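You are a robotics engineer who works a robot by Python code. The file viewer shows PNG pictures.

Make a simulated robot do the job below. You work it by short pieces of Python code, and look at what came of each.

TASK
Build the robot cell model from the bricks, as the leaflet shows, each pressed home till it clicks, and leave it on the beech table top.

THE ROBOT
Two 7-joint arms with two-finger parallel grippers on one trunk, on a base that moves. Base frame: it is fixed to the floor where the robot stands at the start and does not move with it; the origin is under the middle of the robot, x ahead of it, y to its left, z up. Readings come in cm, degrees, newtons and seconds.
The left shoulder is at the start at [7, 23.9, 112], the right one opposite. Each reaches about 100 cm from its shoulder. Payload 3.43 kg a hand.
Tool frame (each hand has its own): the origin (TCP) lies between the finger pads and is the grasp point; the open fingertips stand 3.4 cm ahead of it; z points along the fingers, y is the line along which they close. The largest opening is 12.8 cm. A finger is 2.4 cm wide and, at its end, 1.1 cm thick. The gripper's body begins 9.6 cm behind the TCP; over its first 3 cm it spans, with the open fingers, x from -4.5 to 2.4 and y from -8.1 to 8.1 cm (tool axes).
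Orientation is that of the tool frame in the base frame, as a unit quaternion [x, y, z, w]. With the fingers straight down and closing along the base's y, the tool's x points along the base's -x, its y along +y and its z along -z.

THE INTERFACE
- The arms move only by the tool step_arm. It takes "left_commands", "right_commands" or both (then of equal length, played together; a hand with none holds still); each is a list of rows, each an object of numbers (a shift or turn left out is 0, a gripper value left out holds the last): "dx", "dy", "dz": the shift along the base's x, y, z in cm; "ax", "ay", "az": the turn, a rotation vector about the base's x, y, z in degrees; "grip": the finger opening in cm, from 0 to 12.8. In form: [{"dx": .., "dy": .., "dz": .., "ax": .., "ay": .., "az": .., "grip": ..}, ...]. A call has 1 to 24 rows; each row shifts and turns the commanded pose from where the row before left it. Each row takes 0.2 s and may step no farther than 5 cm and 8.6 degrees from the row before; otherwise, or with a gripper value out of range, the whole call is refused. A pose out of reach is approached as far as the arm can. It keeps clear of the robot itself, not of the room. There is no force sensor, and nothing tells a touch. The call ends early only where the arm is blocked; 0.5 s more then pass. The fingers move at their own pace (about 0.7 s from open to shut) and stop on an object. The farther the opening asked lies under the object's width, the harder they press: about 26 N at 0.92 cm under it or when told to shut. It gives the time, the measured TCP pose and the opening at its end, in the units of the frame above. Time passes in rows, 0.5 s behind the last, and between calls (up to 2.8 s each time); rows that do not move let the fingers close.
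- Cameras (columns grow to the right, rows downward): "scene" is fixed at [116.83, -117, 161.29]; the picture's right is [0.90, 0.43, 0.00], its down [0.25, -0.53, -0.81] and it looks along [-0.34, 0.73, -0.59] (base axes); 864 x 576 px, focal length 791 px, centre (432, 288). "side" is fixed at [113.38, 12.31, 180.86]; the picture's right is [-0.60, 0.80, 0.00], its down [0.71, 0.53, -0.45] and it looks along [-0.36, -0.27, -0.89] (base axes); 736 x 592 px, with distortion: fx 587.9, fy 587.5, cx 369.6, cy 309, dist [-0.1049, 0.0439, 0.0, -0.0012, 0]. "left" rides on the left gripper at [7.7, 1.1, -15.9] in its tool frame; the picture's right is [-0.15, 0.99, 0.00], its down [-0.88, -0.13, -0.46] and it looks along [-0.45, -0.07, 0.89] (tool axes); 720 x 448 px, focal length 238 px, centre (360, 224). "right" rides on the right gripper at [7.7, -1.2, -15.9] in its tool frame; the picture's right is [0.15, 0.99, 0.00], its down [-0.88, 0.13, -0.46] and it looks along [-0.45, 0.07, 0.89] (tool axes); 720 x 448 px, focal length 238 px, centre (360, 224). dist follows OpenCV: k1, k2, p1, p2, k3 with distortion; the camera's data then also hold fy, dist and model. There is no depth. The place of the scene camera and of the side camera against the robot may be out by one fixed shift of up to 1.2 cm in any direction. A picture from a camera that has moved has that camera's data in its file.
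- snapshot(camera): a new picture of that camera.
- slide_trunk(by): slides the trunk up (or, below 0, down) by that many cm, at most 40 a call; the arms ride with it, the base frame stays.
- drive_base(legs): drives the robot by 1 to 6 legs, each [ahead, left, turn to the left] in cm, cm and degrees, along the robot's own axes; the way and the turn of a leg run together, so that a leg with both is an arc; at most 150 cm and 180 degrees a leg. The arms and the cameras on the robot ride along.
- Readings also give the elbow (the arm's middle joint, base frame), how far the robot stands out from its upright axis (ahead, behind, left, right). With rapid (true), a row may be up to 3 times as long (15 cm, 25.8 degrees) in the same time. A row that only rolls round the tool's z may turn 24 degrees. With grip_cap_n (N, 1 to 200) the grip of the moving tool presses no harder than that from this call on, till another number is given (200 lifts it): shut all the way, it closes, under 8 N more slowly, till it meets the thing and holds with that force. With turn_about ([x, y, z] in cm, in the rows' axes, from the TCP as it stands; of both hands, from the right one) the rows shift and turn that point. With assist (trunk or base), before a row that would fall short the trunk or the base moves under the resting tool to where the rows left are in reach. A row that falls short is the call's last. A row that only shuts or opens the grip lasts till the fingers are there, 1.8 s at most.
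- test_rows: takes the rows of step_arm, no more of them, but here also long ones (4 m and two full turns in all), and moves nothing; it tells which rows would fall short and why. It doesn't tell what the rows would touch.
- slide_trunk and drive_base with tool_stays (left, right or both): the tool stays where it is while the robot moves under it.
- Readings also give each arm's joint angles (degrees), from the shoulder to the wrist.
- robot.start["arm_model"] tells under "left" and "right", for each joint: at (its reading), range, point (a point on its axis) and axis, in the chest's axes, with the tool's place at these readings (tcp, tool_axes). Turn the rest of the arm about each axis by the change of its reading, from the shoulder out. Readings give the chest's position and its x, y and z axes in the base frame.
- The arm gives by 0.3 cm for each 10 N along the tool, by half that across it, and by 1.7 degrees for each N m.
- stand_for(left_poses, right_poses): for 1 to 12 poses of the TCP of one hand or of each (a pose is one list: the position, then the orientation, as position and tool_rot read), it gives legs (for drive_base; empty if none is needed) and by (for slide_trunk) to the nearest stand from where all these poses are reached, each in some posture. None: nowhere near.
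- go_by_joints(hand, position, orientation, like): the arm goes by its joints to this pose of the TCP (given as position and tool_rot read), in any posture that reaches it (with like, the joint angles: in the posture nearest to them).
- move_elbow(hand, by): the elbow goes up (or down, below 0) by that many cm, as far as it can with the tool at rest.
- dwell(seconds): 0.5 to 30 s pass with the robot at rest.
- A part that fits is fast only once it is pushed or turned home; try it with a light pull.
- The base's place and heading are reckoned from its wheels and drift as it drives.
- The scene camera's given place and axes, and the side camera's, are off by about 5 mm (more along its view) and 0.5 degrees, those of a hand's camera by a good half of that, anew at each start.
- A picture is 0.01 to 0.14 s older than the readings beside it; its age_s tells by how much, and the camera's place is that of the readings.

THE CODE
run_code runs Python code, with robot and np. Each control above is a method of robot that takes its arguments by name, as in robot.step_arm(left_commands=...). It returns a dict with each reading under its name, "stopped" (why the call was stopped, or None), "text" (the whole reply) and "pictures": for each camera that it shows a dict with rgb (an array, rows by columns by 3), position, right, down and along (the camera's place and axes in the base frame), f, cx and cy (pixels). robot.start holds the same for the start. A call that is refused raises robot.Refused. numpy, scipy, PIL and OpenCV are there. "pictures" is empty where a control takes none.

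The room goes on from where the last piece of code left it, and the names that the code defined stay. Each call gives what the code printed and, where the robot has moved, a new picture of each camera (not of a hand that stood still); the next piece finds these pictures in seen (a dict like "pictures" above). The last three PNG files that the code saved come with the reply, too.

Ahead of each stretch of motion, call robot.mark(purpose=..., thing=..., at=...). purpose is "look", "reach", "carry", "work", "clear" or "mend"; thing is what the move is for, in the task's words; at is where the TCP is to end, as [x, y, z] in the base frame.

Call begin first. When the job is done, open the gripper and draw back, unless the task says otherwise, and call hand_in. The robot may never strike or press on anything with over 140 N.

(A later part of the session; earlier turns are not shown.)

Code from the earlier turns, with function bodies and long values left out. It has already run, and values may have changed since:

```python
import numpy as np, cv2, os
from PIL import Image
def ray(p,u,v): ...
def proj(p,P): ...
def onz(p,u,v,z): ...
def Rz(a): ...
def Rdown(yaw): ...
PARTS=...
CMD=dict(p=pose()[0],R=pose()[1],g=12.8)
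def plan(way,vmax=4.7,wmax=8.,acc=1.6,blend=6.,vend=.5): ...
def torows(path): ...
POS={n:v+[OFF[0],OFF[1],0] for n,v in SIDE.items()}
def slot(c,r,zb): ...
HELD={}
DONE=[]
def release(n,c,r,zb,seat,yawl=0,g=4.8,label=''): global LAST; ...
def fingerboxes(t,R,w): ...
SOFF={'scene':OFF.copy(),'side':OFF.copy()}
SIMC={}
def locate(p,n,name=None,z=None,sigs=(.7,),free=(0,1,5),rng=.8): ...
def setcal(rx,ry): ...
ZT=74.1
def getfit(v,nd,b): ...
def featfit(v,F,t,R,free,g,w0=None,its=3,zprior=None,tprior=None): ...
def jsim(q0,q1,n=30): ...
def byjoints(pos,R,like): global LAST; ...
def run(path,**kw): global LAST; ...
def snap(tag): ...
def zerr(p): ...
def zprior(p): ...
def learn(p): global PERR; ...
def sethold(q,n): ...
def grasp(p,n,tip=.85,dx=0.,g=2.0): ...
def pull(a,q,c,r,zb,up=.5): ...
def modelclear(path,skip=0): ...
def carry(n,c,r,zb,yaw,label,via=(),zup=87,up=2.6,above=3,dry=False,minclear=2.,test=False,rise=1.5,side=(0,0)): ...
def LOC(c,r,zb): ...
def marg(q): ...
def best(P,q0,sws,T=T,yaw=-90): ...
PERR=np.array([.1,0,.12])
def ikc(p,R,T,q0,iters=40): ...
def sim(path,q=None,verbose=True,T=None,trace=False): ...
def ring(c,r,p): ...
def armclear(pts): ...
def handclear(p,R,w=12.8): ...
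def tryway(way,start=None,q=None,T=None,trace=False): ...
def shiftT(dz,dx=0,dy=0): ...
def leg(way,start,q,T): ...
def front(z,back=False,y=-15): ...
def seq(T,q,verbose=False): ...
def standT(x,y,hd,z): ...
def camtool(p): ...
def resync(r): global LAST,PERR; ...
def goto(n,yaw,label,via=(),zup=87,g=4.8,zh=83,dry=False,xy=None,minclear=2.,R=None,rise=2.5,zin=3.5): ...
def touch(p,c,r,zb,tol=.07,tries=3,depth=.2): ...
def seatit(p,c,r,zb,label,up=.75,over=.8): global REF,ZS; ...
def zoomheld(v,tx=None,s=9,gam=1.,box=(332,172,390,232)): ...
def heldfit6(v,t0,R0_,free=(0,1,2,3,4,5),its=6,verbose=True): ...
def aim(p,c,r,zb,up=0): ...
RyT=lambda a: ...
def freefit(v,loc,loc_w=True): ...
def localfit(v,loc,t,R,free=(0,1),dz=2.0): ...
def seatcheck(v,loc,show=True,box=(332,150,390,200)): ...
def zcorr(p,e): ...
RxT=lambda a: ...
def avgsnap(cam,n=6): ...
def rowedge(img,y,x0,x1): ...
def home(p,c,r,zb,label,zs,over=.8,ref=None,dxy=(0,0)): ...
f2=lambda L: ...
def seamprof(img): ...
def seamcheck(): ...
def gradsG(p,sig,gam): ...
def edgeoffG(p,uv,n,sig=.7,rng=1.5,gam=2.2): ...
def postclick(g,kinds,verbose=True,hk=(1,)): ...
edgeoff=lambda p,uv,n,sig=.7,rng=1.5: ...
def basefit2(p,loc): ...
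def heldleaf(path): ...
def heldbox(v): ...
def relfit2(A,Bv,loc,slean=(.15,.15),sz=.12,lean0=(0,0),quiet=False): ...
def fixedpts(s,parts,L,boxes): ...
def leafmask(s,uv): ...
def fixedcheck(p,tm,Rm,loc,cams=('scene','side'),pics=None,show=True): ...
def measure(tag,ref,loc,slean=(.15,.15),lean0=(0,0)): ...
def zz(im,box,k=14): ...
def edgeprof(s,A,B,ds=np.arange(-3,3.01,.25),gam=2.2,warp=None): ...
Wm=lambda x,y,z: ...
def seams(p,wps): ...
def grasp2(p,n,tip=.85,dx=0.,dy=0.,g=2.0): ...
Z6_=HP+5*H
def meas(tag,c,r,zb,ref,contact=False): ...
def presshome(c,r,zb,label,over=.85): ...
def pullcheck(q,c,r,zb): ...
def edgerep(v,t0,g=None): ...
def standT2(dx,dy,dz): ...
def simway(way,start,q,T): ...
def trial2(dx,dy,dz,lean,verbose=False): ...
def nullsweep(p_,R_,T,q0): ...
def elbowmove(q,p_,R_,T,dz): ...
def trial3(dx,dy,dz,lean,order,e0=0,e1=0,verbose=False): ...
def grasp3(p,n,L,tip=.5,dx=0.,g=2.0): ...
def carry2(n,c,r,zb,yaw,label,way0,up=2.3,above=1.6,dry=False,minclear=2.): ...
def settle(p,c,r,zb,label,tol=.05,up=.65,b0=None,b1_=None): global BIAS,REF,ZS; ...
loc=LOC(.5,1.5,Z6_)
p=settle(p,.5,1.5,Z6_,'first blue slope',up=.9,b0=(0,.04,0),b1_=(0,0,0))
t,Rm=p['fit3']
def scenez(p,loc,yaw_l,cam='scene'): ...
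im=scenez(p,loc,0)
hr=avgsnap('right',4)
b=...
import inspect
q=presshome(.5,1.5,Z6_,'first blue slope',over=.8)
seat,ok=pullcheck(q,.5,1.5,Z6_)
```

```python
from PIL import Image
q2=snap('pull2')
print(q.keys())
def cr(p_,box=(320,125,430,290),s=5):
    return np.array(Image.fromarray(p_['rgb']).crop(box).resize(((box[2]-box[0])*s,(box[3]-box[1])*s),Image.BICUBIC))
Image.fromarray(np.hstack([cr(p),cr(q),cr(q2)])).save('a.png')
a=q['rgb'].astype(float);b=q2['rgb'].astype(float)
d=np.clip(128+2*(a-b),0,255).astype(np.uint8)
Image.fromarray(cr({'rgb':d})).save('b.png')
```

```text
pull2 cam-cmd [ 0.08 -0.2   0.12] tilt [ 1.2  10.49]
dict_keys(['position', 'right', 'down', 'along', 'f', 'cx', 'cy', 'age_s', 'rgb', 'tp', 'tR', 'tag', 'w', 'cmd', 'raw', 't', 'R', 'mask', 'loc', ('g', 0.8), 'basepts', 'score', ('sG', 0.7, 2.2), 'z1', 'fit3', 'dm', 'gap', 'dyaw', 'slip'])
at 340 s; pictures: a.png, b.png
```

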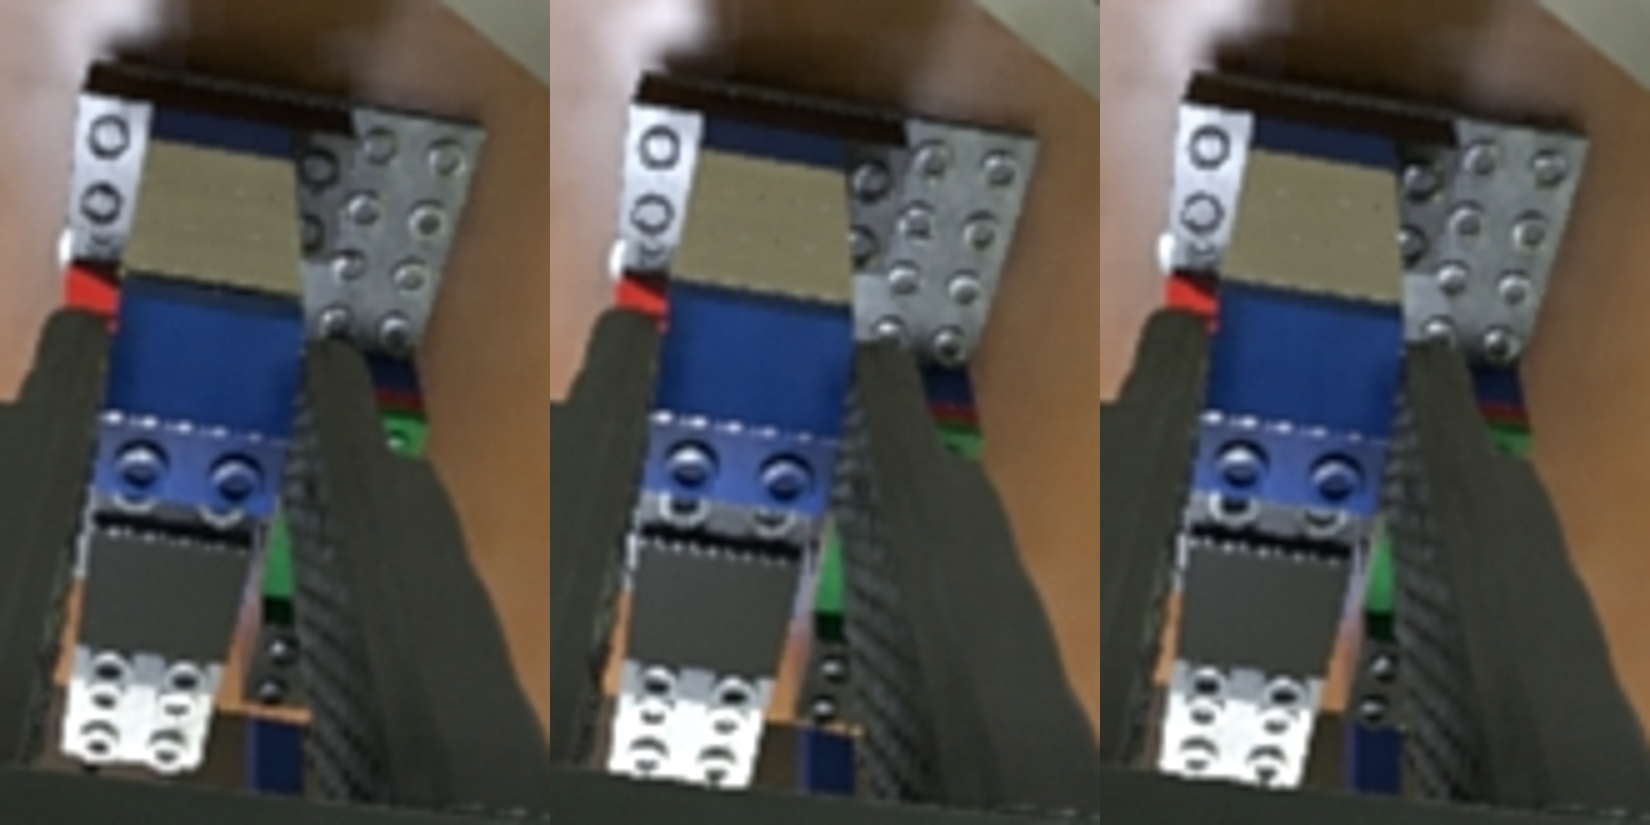

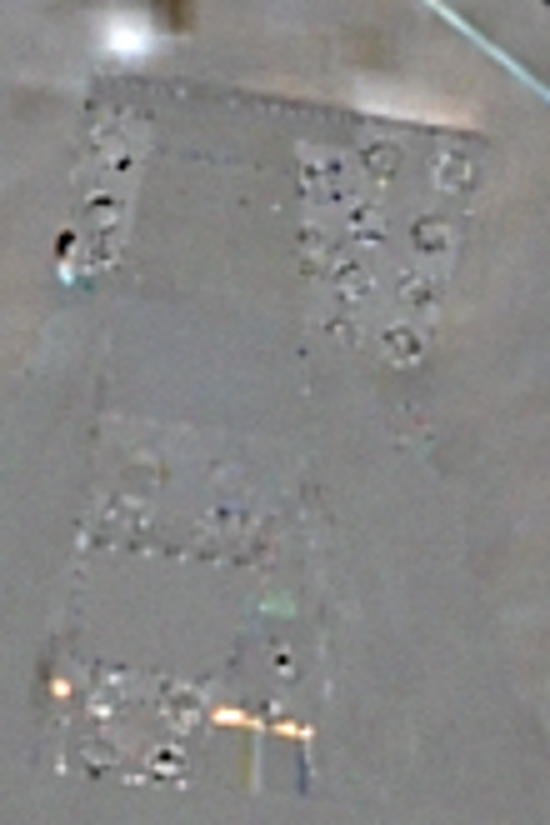

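```python
release('bs2',.5,1.5,Z6_,seat,yawl=0,label='first blue slope')
pr=snap('released')
print(POS['bs1'],POS['base'])
```

```text
released bs2 4.78 None
   released cam-cmd [ 0.05 -0.22  0.09] tilt [ 0.97 11.  ]
[ 108.22  -16.   -125.68] [ 65.36 -37.7   89.68]
at 342 s; pictures: scene, right, side
```

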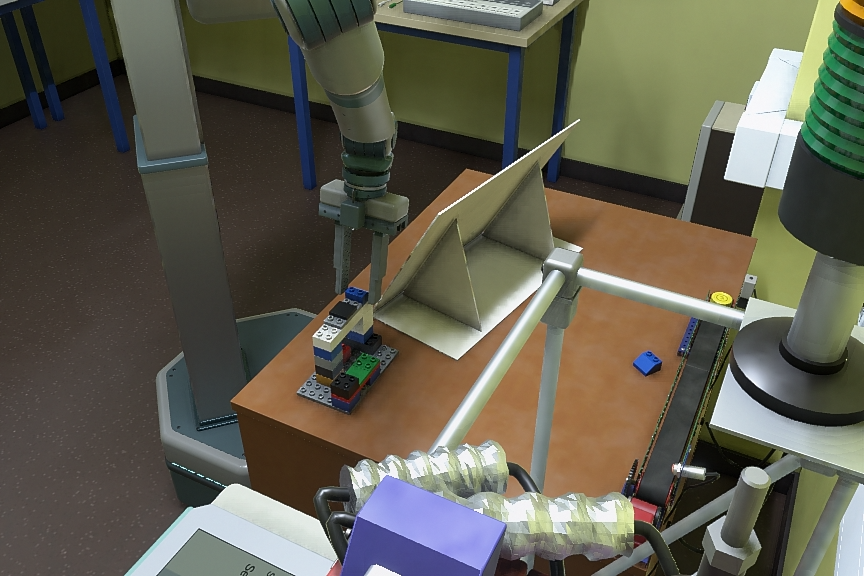

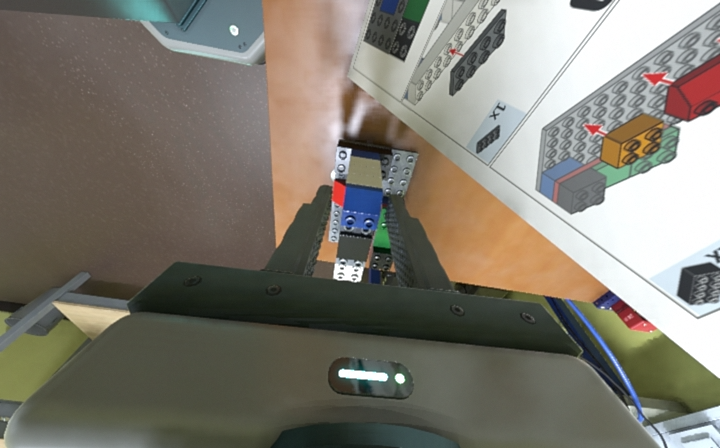

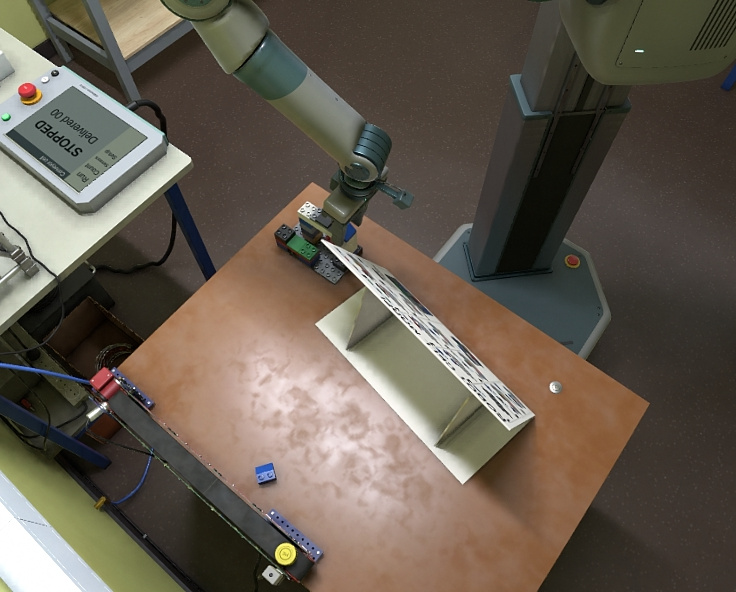

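```python
v=POS['bs1'];R1=Rdown(-125.7)
c0=CMD['p'].copy();ax=CMD['R'][:,2]
way=[(c0-ax*2.2,CMD['R'],4.8),([64.2,-30.8,92.3],None,None),([72,-39.5,92.],Rdown(-100),None),([88,-38,89.5],Rdown(-115),None),([v[0],v[1],87.],R1,4.8),([v[0],v[1],83],None,None)]
path=plan(way,wmax=8.4);sim(path,trace=True);print(modelclear(path,skip=3))
print(robot.test_rows(right_commands=torows(path[::-2][::-1]))['text'])
```

```text
     [ 64.06 -30.51  89.44] -90 [  24   96  -93  137 -144   56   17] [ 70.62 -47.05 138.23] 0.0 2.9
     [ 64.67 -31.26  91.83] -92 [  25  101  -92  138 -142   51   16] [ 69.28 -47.93 141.71] 0.0 3.5
     [ 67.43 -34.4   92.17] -95 [  24  107  -93  133 -138   39   11] [ 67.73 -48.54 145.22] 0.0 4.7
     [ 70.71 -37.37  91.98] -98 [  21  109  -93  125 -129   26    3] [ 67.26 -48.39 147.09] 0.0 7.0
     [ 74.83 -38.88  91.52] -102 [  15  109  -87  117 -113   20   -8] [ 68.41 -47.4  147.21] 0.0 6.7
     [ 79.22 -38.82  90.87] -107 [ 12 106 -80 110 -97  22 -19] [ 69.49 -46.87 145.84] 0.0 6.9
     [ 83.59 -38.34  90.19] -111 [ 14 103 -77 103 -87  27 -25] [ 70.15 -46.8  143.65] 0.0 6.6
     [ 87.74 -36.93  89.58] -115 [ 16  99 -72  96 -83  34 -26] [ 70.96 -46.5  140.93] 0.0 8.1
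     [ 91.31 -34.35  89.09] -117 [ 18  95 -68  91 -84  41 -24] [ 71.88 -45.83 137.87] 0.0 10.1
     [ 94.33 -31.11  88.72] -118 [ 21  90 -63  86 -87  48 -22] [ 72.86 -44.71 134.62] 0.0 11.2
     [ 97.33 -27.85  88.35] -120 [ 25  84 -60  81 -90  55 -20] [ 73.98 -42.93 131.2 ] 0.0 13.2
     [100.33 -24.58  87.98] -122 [ 30  78 -58  75 -94  61 -20] [ 75.27 -40.33 127.93] 0.0 15.3
     [103.33 -21.32  87.6 ] -123 [ 36  72 -57  67 -97  66 -20] [ 76.69 -36.85 125.09] 0.0 17.5
     [106.   -18.42  87.08] -125 [ 41  66 -57  59 -99  69 -22] [ 78.03 -32.91 122.98] 0.0 16.4
     [107.78 -16.47  85.78] -126 [  44   61  -57   51 -101   70  -25] [ 78.89 -29.29 121.39] 0.0 14.9
     [108.22 -16.    83.98] -126 [  45   58  -57   45 -101   69  -27] [ 79.02 -27.42 120.25] 0.0 13.7
     [108.22 -16.    83.  ] -126 [  44   57  -57   43 -101   68  -28] [ 78.97 -26.79 119.72] 0.0 13.1
rows 17 clear {'up': 13.1, 'fore': 12.6, 'fing': 3.6, 'body': 2.9, 'cam': 6.7, 'fl': 8.1} margin 6 j 4 end q [  44   57  -57   43 -101   68  -28] sw -1 err 0.0
2.6
every row is in reach
at 342 s; pictures: scene, side
```

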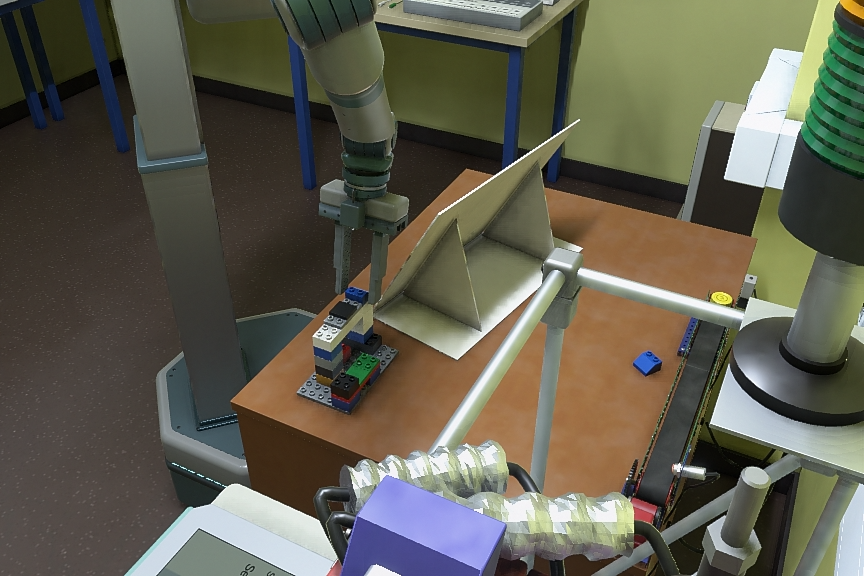

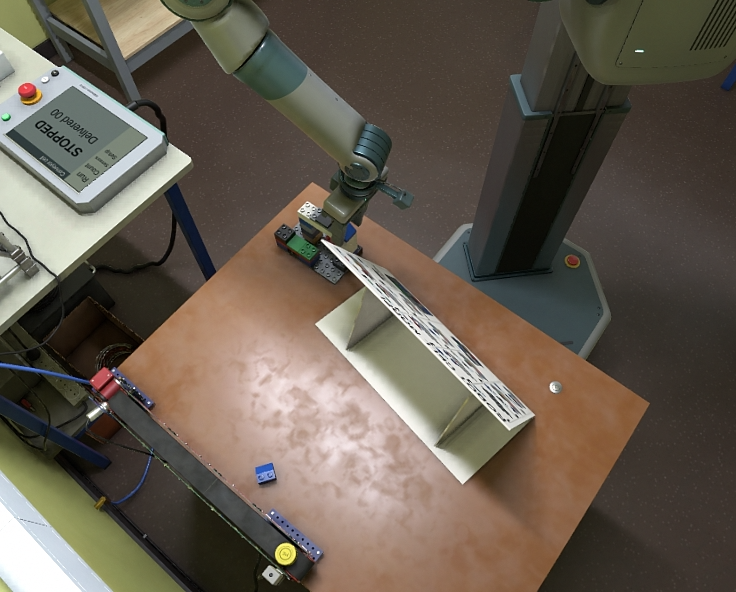

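```python
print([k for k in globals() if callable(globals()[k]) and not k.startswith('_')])
sc=seen['scene'];sd=seen['side']
Image.fromarray(sc['rgb']).crop((600,260,800,460)).resize((1000,1000),Image.BICUBIC).save('a.png')
Image.fromarray(sd['rgb']).crop((170,420,350,592)).resize((1080,1032),Image.BICUBIC).save('b.png')
```

```text
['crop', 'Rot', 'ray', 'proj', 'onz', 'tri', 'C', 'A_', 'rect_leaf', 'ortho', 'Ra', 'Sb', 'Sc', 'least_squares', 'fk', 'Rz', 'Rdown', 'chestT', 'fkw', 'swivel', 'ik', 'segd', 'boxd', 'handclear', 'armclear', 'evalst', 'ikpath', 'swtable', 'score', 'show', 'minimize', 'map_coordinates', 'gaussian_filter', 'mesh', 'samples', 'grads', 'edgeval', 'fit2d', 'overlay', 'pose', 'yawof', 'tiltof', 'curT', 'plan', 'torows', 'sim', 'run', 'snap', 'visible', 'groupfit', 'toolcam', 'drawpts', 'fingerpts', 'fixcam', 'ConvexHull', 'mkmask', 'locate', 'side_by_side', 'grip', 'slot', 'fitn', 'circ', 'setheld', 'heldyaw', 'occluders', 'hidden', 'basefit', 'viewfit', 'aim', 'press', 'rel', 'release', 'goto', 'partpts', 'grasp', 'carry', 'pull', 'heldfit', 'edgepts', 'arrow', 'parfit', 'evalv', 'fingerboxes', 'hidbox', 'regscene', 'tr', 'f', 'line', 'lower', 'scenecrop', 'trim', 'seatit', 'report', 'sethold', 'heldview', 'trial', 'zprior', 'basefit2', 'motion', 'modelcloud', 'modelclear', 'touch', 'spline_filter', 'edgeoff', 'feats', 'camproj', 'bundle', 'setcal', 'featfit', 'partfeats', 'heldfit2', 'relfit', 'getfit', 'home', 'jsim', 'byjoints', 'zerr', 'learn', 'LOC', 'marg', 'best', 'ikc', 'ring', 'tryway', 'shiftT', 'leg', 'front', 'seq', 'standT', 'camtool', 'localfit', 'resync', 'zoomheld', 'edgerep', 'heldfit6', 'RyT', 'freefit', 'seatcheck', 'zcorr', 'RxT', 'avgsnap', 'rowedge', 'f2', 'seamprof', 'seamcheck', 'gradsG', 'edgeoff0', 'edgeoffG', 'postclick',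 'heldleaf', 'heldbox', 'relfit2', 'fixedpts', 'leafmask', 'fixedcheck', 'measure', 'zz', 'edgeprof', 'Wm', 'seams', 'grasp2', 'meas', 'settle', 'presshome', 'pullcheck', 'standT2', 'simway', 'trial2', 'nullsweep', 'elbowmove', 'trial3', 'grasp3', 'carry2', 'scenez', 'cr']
at 342 s; pictures: a.png, b.png
```

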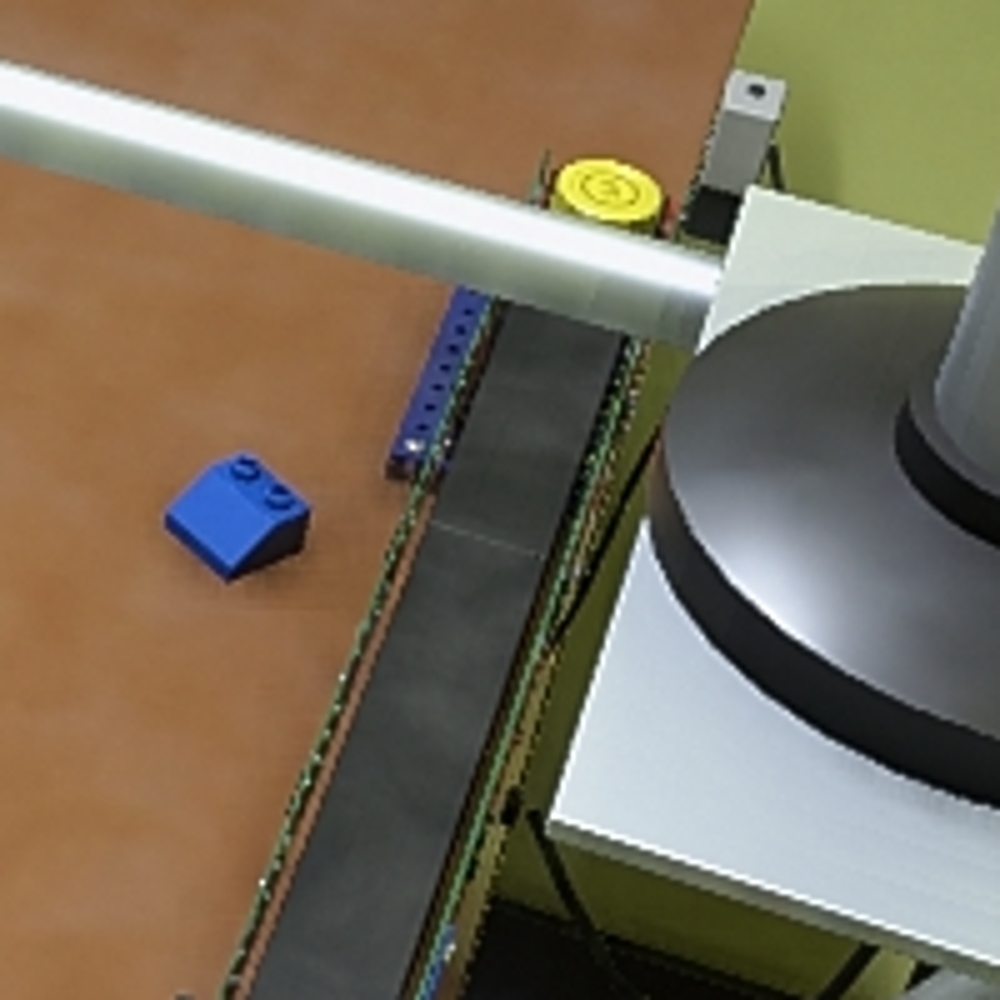

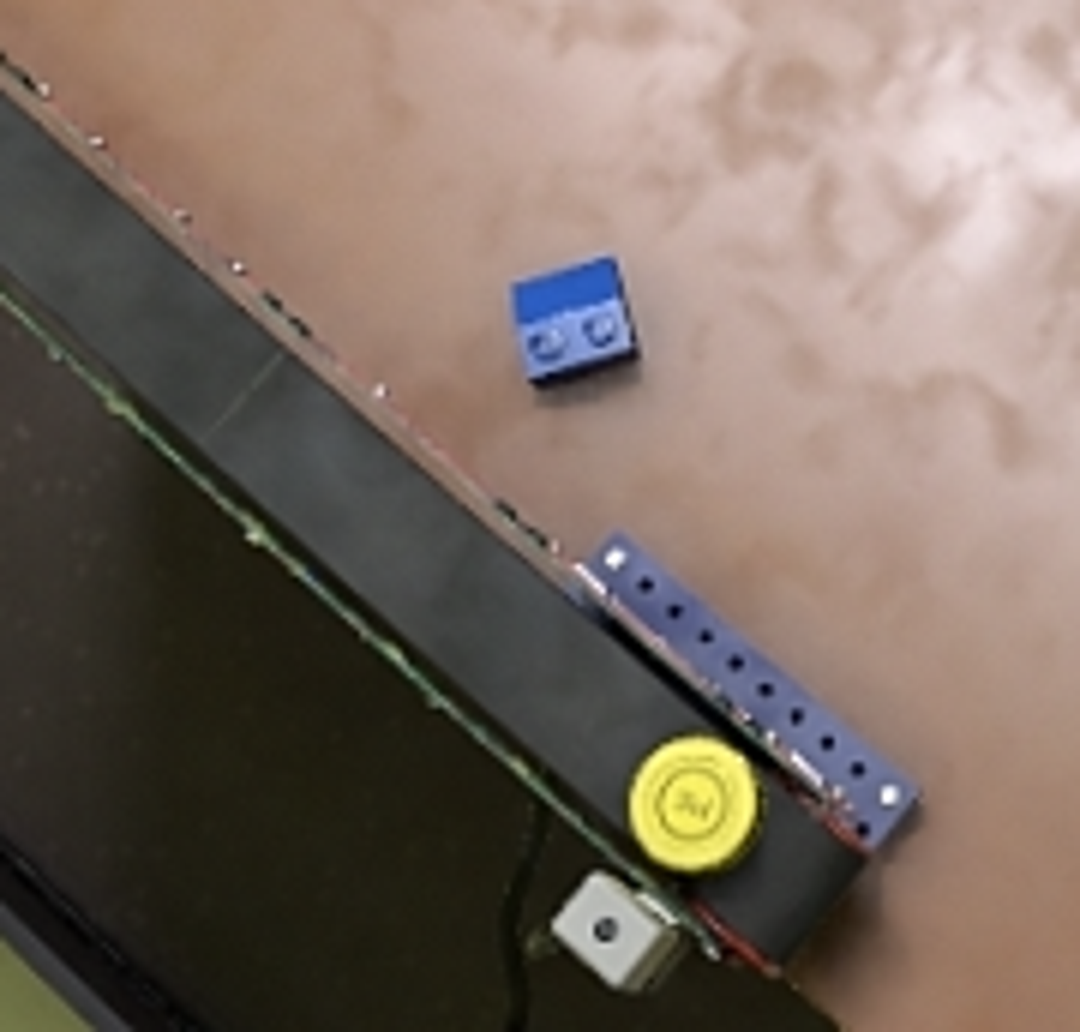

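```python
def S1(x,y): return (600+x/5-.5,260+y/5-.5)
def S2(x,y): return (170+x/6-.5,420+y/6-.5)
def tri2(a,b):
    import numpy.linalg as la
    A=np.zeros((3,3));B=np.zeros(3)
    for cam,uv in ((sc,a),(sd,b)):
        r=ray(cam,*uv) if len(inspect.signature(ray).parameters)==3 else ray(cam,uv)
        if isinstance(r,tuple): r=r[1]
        d=np.array(r,float);d/=la.norm(d);o=np.array(cam['position']);M=np.eye(3)-np.outer(d,d);A+=M;B+=M@o
    return la.solve(A,B)
for nm,a,b in [('puck',(608,190),(693,803)),('seam near',(432,523),(285,350)),('seam far',(540,553),(205,435)),('bracket screw',(413,446),(615,558)),('stud',(245,466),(600,327)),('stud2',(280,495),(547,343)),('sensor',(757,91),(605,930))]:
    print(nm,tri2(S1(*a),S2(*b)))
```

```text
puck [115.6   -2.47  82.97]
seam near [113.41 -19.56  81.31]
seam far [116.55 -19.7   81.44]
bracket screw [111.95  -9.6   76.08]
stud [107.25 -14.05  76.96]
stud2 [108.56 -14.98  76.96]
sensor [119.13  -1.59  87.5 ]
at 342 s; pictures: none, as the robot has not moved
```

```python
v=POS['bs1'];R1=Rdown(-125.7)
c0=CMD['p'].copy();ax=CMD['R'][:,2]
way=[(c0-ax*2.2,CMD['R'],4.8),([64.2,-30.8,92.3],None,None),([72,-39.5,92.],Rdown(-100),None),([88,-38,90.],Rdown(-115),None),([v[0]-.3,v[1],88.5],R1,4.5),([v[0]-.2,v[1],85.],None,None)]
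path=plan(way,wmax=8.4);sim(path);cl=modelclear(path,skip=2);print(cl)
assert min(SIMC.values())>2 and cl>.6
robot.mark(purpose='reach',thing='second blue slope',at=[float(v[0]),float(v[1]),77.9])
run(path);p=snap('h_bs1');im=locate(p,'bs1');Image.fromarray(im).save('a.png')
```

```text
rows 16 clear {'up': 14.2, 'fore': 12.7, 'fing': 3.7, 'body': 3.0, 'cam': 6.6, 'fl': 8.2} margin 6 j 4 end q [  44   59  -56   48 -102   70  -26] sw -1 err 0.0
2.1
t345.5 pos [107.84 -16.07  84.91] err [-0.18 -0.07 -0.09] yaw -125.6 w 4.46 q [  44   61  -58   51 -100   69  -24] sw 1
   h_bs1 cam-cmd [-0.08 -0.16 -0.06] tilt [ 0.34 -0.51]
bs1 at [ 108.33  -15.98 -125.08] moved [0.11 0.02 0.6 ] scores [11.9, 11.9, 11.9]
at 346 s; pictures: scene, right, side, a.png
```

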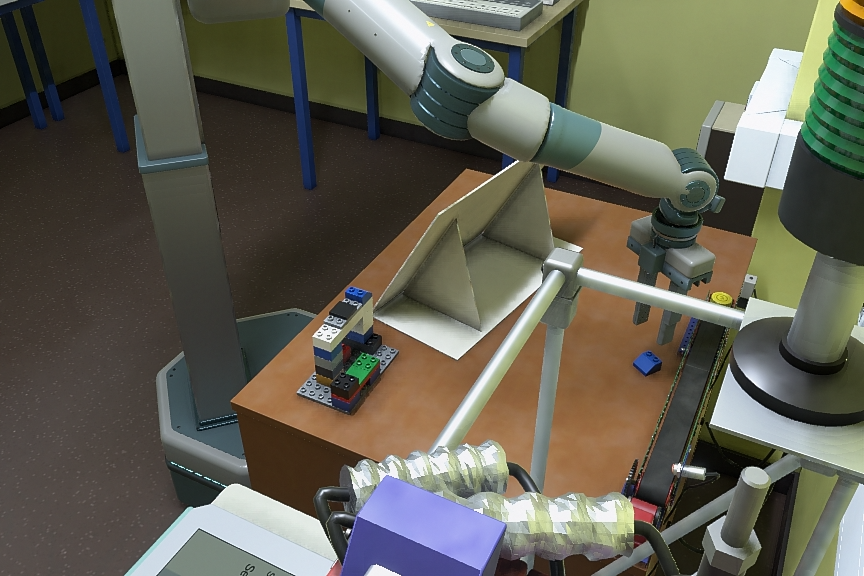

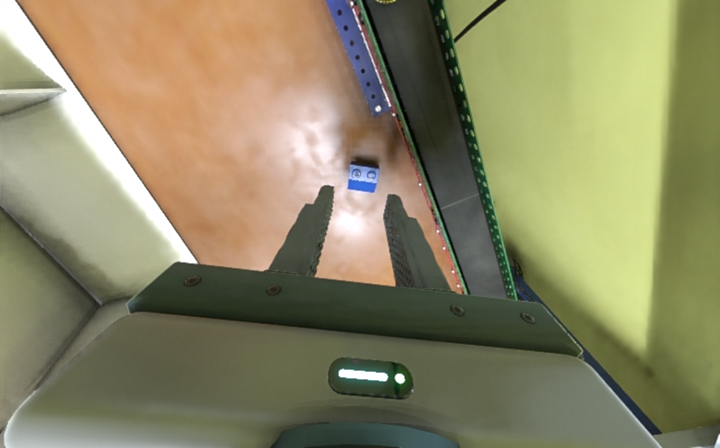

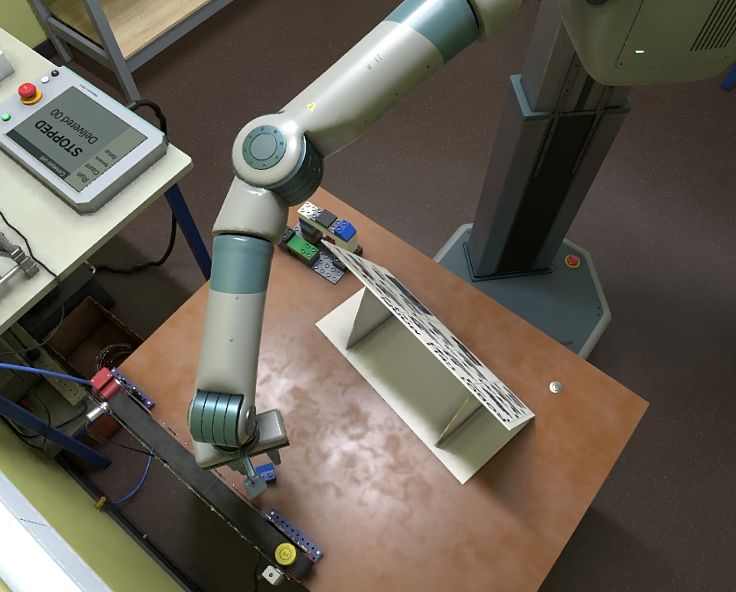

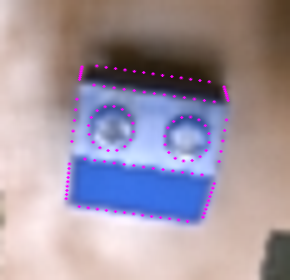

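```python
for uv in [(443,208),(420,184),(437,232),(455,273),(394,114)]:
    print(uv,[np.round(onz(p,*uv,z),1) for z in (78,80,81.5)])
Image.fromarray(p['rgb']).crop((340,80,520,300)).resize((900,1100),Image.BICUBIC).save('a.png')
print(zerr(p),PERR)
```

```text
(443, 208) [array([114.7, -21.8,  78. ]), array([114.4, -20.8,  80. ]), array([114.2, -20. ,  81.5])]
(420, 184) [array([113.5, -18.3,  78. ]), array([113.3, -17.6,  80. ]), array([113.2, -17. ,  81.5])]
(437, 232) [array([113.2, -24.3,  78. ]), array([113.1, -23. ,  80. ]), array([113. , -22. ,  81.5])]
(455, 273) [array([113.3, -30.5,  78. ]), array([113.2, -28.7,  80. ]), array([113. , -27.3,  81.5])]
(394, 114) [array([113.8, -11.4,  78. ]), array([113.6, -11.2,  80. ]), array([113.4, -11.1,  81.5])]
0.012301042750105982 [ 0.07 -0.02  0.17]
at 346 s; pictures: a.png
```

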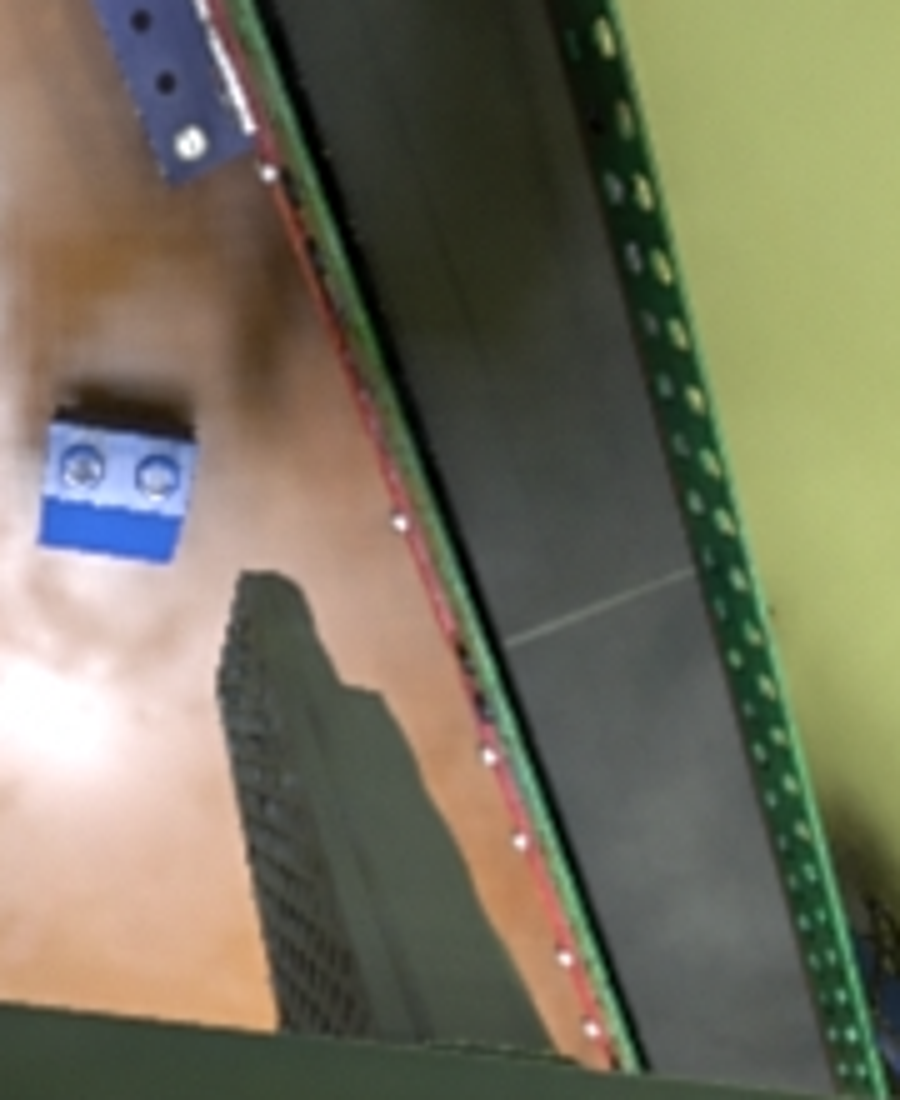

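```python
CMD['g']=4.15
q,im=grasp3(p,'bs1',np.eye(3),tip=.5,dx=-.15);Image.fromarray(im).save('a.png')
print(HELD)
```

```text
t348.2 pos [108.57 -15.74  77.81] err [ 0.07 -0.04 -0.09] yaw -125.0 w 3.09 q [ 45  50 -58  30 -99  64 -37] sw -1
   held_bs1 cam-cmd [ 0.2  -0.09  0.13] tilt [ 0.43 -0.54]
bs1 at [ 108.41  -16.07 -125.97] moved [ 0.08 -0.09 -0.89] scores [13.3, 13.1, 12.9]
held [-0.5   0.    4.08] y seen 0.01 yaw in hand 0.08 seen 0.21 rms 0.4
{'n': 'bs1', 't': array([-0.5 ,  0.  ,  4.08]), 'R': array([[-1.  ,  0.  ,  0.  ],
       [ 0.  ,  1.  , -0.01],
       [-0.  , -0.01, -1.  ]]), 'L': array([[1., 0., 0.],
       [0., 1., 0.],
       [0., 0., 1.]])}
at 348 s; pictures: scene, right, side, a.png
```

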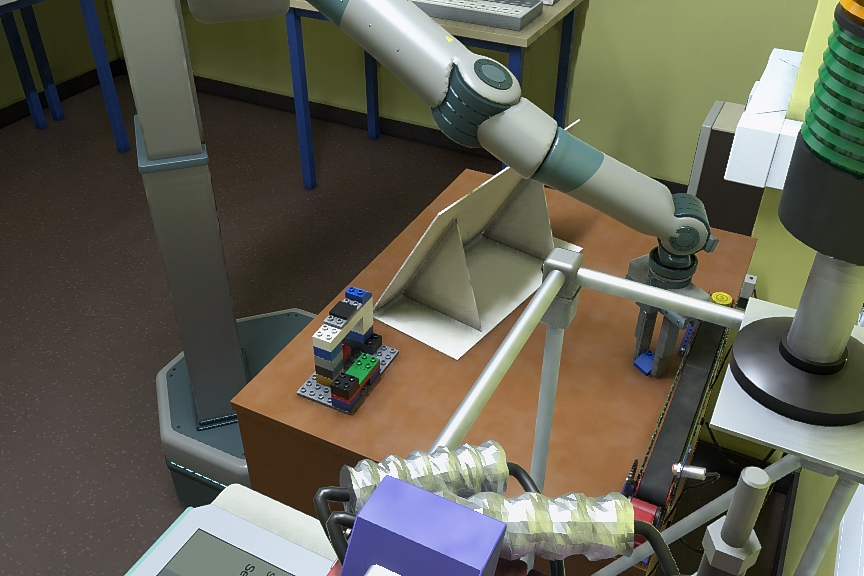

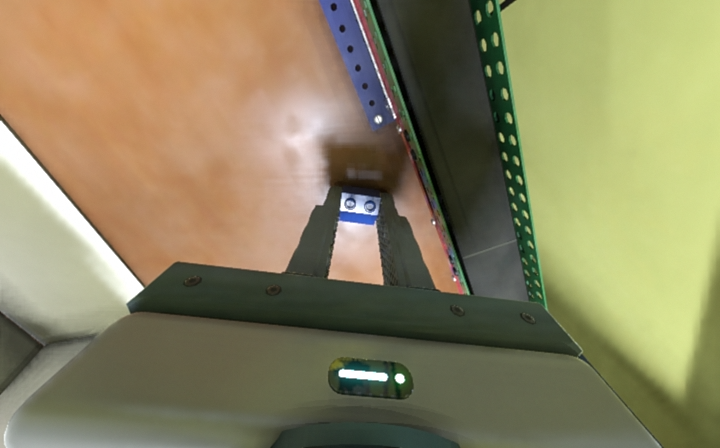

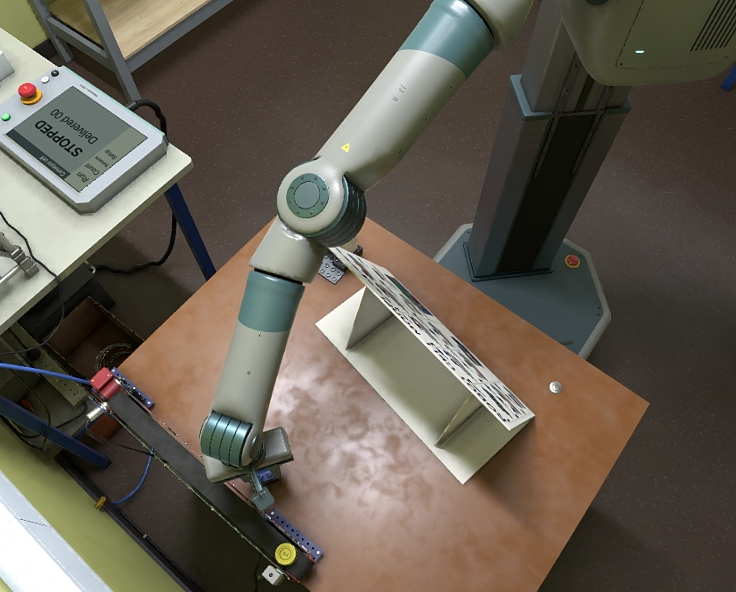

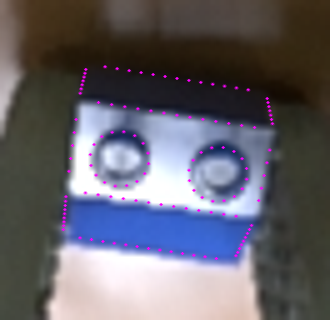

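```python
HELD['L']=RxT(.6)
c0=CMD['p'].copy()
way0=[(c0+[-.15,0,4.],CMD['R']),(c0+[-1.5,-1.,9.5],None),([88,-38.5,90.5],Rdown(-110)),([72,-41.5,92.6],'end')]
path=carry2('bs1',6.5,1.5,Z6_,-90,'second blue slope',way0,dry=True)
sim(path,trace=True)
print(slot(6.5,1.5,Z6_),slot(.5,1.5,Z6_))
```

```text
rows 17 clear {'up': 10.9, 'fore': 13.3, 'fing': 11.2, 'body': 7.9, 'cam': 7.6, 'fl': 11.4} margin 16 j 4 end q [  39  111 -118  128 -147   24    4] sw 75 err 0.0
clear of model 1.3 part-leaflet 14.0 every row is in reach [-0.01 -1.    0.  ] [-0.  0.  1.]
     [108.44 -15.7   79.37] -125 [  45   52  -59   34 -100   65  -34] [ 79.06 -23.54 117.77] 0.0 10.9
     [108.15 -15.86  82.26] -125 [  44   56  -59   43 -100   67  -29] [ 79.14 -26.61 119.5 ] 0.0 12.9
     [106.98 -16.86  86.09] -123 [  43   63  -58   55 -100   69  -25] [ 78.78 -30.81 122.08] 0.0 15.6
     [104.25 -19.86  87.78] -121 [ 38  70 -58  66 -97  67 -23] [ 77.43 -35.61 124.65] 0.0 17.8
     [101.34 -23.19  88.32] -119 [ 33  77 -59  74 -94  63 -22] [ 75.95 -39.35 127.35] 0.0 16.1
     [ 98.43 -26.53  88.8 ] -117 [ 28  83 -60  80 -91  58 -23] [ 74.57 -42.21 130.51] 0.0 14.1
     [ 95.53 -29.86  89.27] -115 [ 23  89 -62  86 -88  51 -25] [ 73.34 -44.25 133.95] 0.0 12.1
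     [ 92.62 -33.2   89.75] -113 [ 20  94 -66  90 -85  44 -28] [ 72.26 -45.56 137.35] 0.0 10.9
     [ 89.49 -36.32  90.24] -111 [ 17  99 -71  94 -82  37 -31] [ 71.28 -46.34 140.51] 0.0 9.1
     [ 85.69 -38.55  90.79] -107 [ 16 103 -76 100 -82  30 -34] [ 70.35 -46.76 143.37] 0.0 7.9
     [ 81.44 -39.73  91.36] -102 [ 14 106 -80 106 -87  24 -34] [ 69.6  -46.85 145.79] 0.0 8.4
     [ 77.1  -40.54  91.93] -96 [ 12 109 -84 112 -97  18 -30] [ 69.06 -46.72 147.74] 0.0 7.6
     [ 72.71 -41.06  92.34] -91 [  15  111  -91  118 -115   16  -19] [ 67.89 -47.35 148.78] 0.0 8.5
     [ 68.72 -41.02  92.43] -90 [  24  112 -102  123 -130   18   -8] [ 65.59 -49.18 148.68] 0.0 10.1
     [ 65.77 -40.62  92.2 ] -90 [  32  113 -110  127 -139   21   -2] [ 63.88 -50.54 148.06] 0.0 11.4
     [ 63.96 -40.37  91.53] -90 [  37  113 -116  128 -145   23    2] [ 63.04 -51.35 147.1 ] 0.0 11.6
     [ 63.76 -40.34  90.61] -90 [  39  111 -118  128 -147   24    4] [ 63.23 -51.5  146.13] 0.0 11.6
rows 17 clear {'up': 10.9, 'fore': 13.3, 'fing': 11.2, 'body': 7.9, 'cam': 7.6, 'fl': 11.4} margin 16 j 4 end q [  39  111 -118  128 -147   24    4] sw 75 err 0.0
[ 63.74 -40.89  84.34] [ 63.8  -31.29  84.34]
at 348 s; pictures: scene, side
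```

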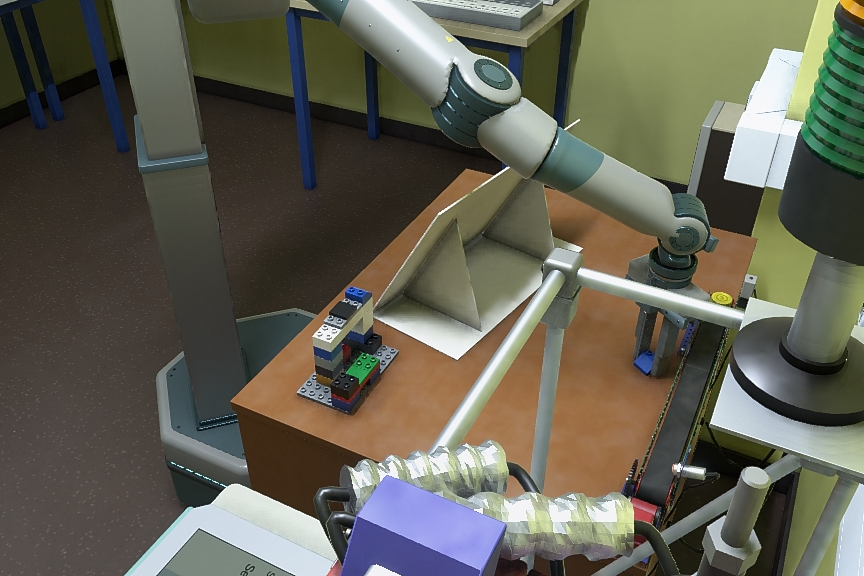

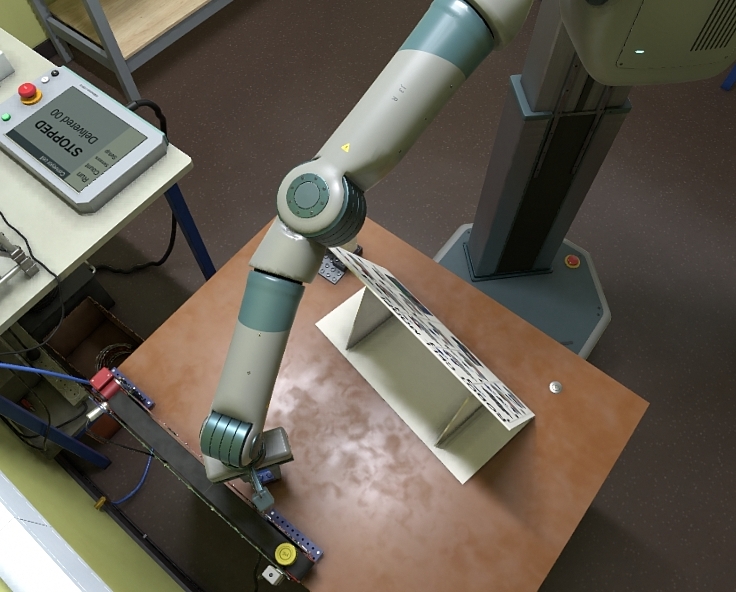

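```python
p=carry2('bs1',6.5,1.5,Z6_,-90,'second blue slope',way0)
```

```text
rows 17 clear {'up': 10.9, 'fore': 13.3, 'fing': 11.2, 'body': 7.9, 'cam': 7.6, 'fl': 11.4} margin 16 j 4 end q [  39  111 -118  128 -147   24    4] sw 75 err 0.0
clear of model 1.3 part-leaflet 14.0 every row is in reach [-0.01 -1.    0.  ] [-0.  0.  1.]
t352.8 pos [ 63.73 -40.35  90.59] err [-0.03 -0.01 -0.02] yaw -90.3 w 3.04 q [  39  112 -118  128 -146   24    2] sw 75
   hov_bs1 cam-cmd [-0.09 -0.15  0.09] tilt [ 1.12 -0.17]
   in hand [-0.4   0.01  4.08] moved [0.1 0.  0. ] 0.35
   model [ 65.59 -38.07  74.2 ] 89.52 lean [ 0.8  -0.58] rms 0.41 | part against seat [-0.52  0.38  2.2 ] yaw off 0.2
at 353 s; pictures: scene, right, side, a.png
```

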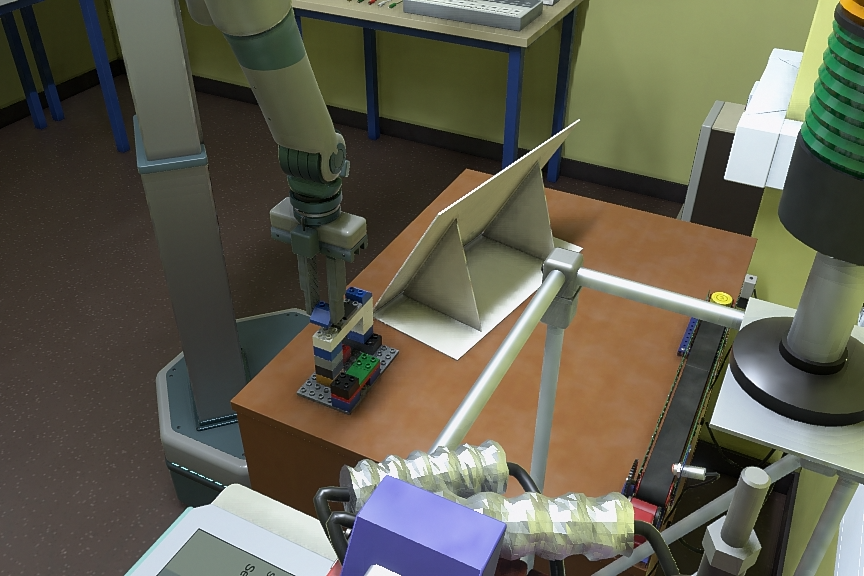

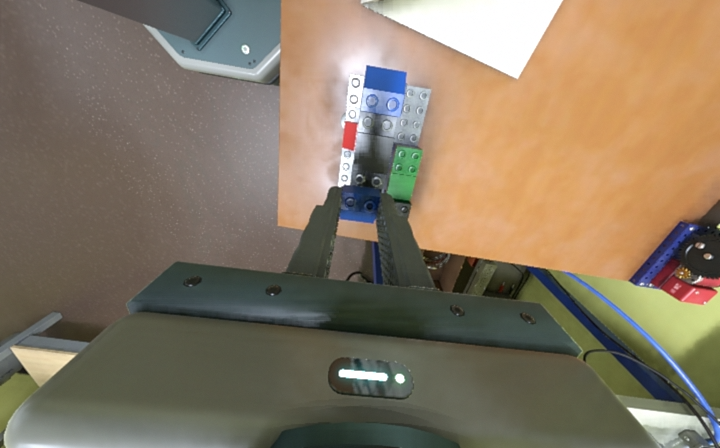

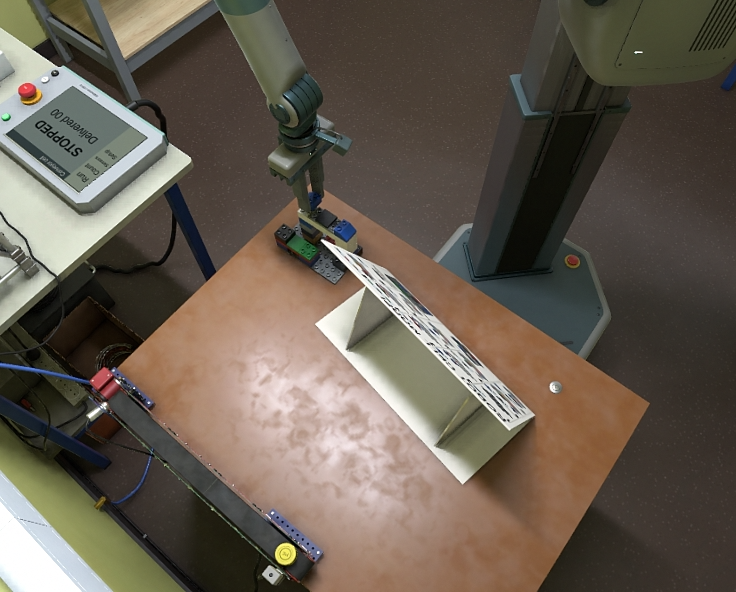

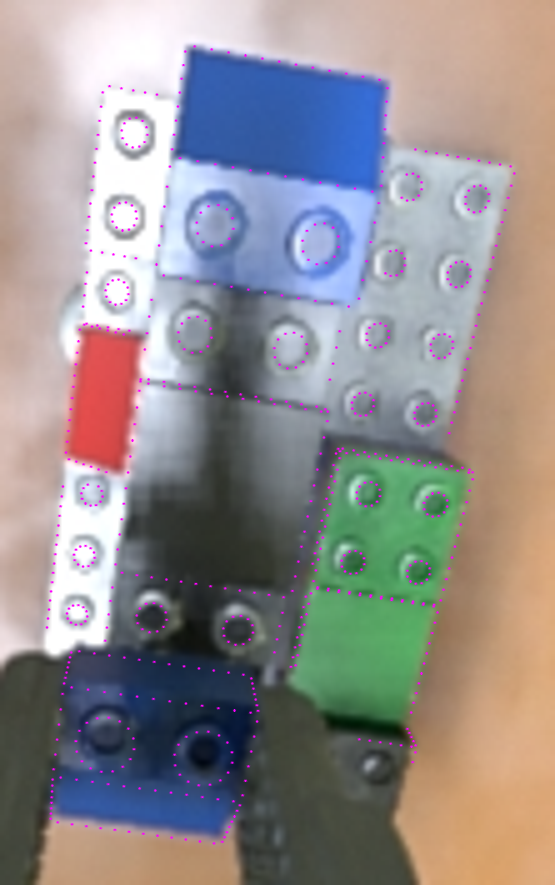

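```python
pa=dict(p);pa['rgb']=avgsnap('right',8)['rgb']
for k in list(pa):
    if isinstance(k,tuple): del pa[k]
for v_ in (q,pa):
    for tx in (-.55,-.45,-.35):
        t0=HELD['t'].copy();t0[0]=tx
        heldfit6(v_,t0,HELD['R'],free=(0,1));
    heldfit6(v_,HELD['t'],HELD['R'],free=(0,1,2));heldfit6(v_,HELD['t'],HELD['R'])
print(q['w'],p['w'])
Image.fromarray(np.vstack([np.hstack([zoomheld(q,tx,gam=.8) for tx in (-.5,-.4)]),np.hstack([zoomheld(pa,tx,gam=.55) for tx in (-.5,-.4)])])).save('a.png')
def rawz(v,gam,box=(332,172,390,232),s=9):
    x0,y0,x1,y1=box;a=np.asarray(v['rgb'])[y0:y1,x0:x1].astype(float);a=(255*(a/255)**gam).astype(np.uint8);return cv2.resize(a,None,fx=s,fy=s,interpolation=cv2.INTER_CUBIC)
Image.fromarray(np.hstack([rawz(q,.8),rawz(pa,.55)])).save('b.png')
```

```text
held_bs1 [-0.5   0.01  4.08] rot(tool) [-0. -0. -0.] 0.404
held_bs1 [-0.5   0.01  4.08] rot(tool) [-0. -0. -0.] 0.404
held_bs1 [-0.5   0.01  4.08] rot(tool) [-0. -0. -0.] 0.404
held_bs1 [-0.37 -0.01  3.76] rot(tool) [-0. -0. -0.] 0.336
held_bs1 [-0.66  0.12  4.33] rot(tool) [-2.79 -2.05 -1.52] 0.335
hov_bs1 [-0.4  -0.    4.09] rot(tool) [ 0. -0. -0.] 0.369
hov_bs1 [-0.4  -0.    4.08] rot(tool) [ 0. -0. -0.] 0.369
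hov_bs1 [-0.4  -0.    4.08] rot(tool) [ 0. -0. -0.] 0.369
hov_bs1 [-0.5   0.02  4.33] rot(tool) [ 0. -0. -0.] 0.312
hov_bs1 [-0.09  0.45  3.46] rot(tool) [-11.47   2.12  -5.08] 0.362
3.09 3.04
at 353 s; pictures: a.png, b.png
```

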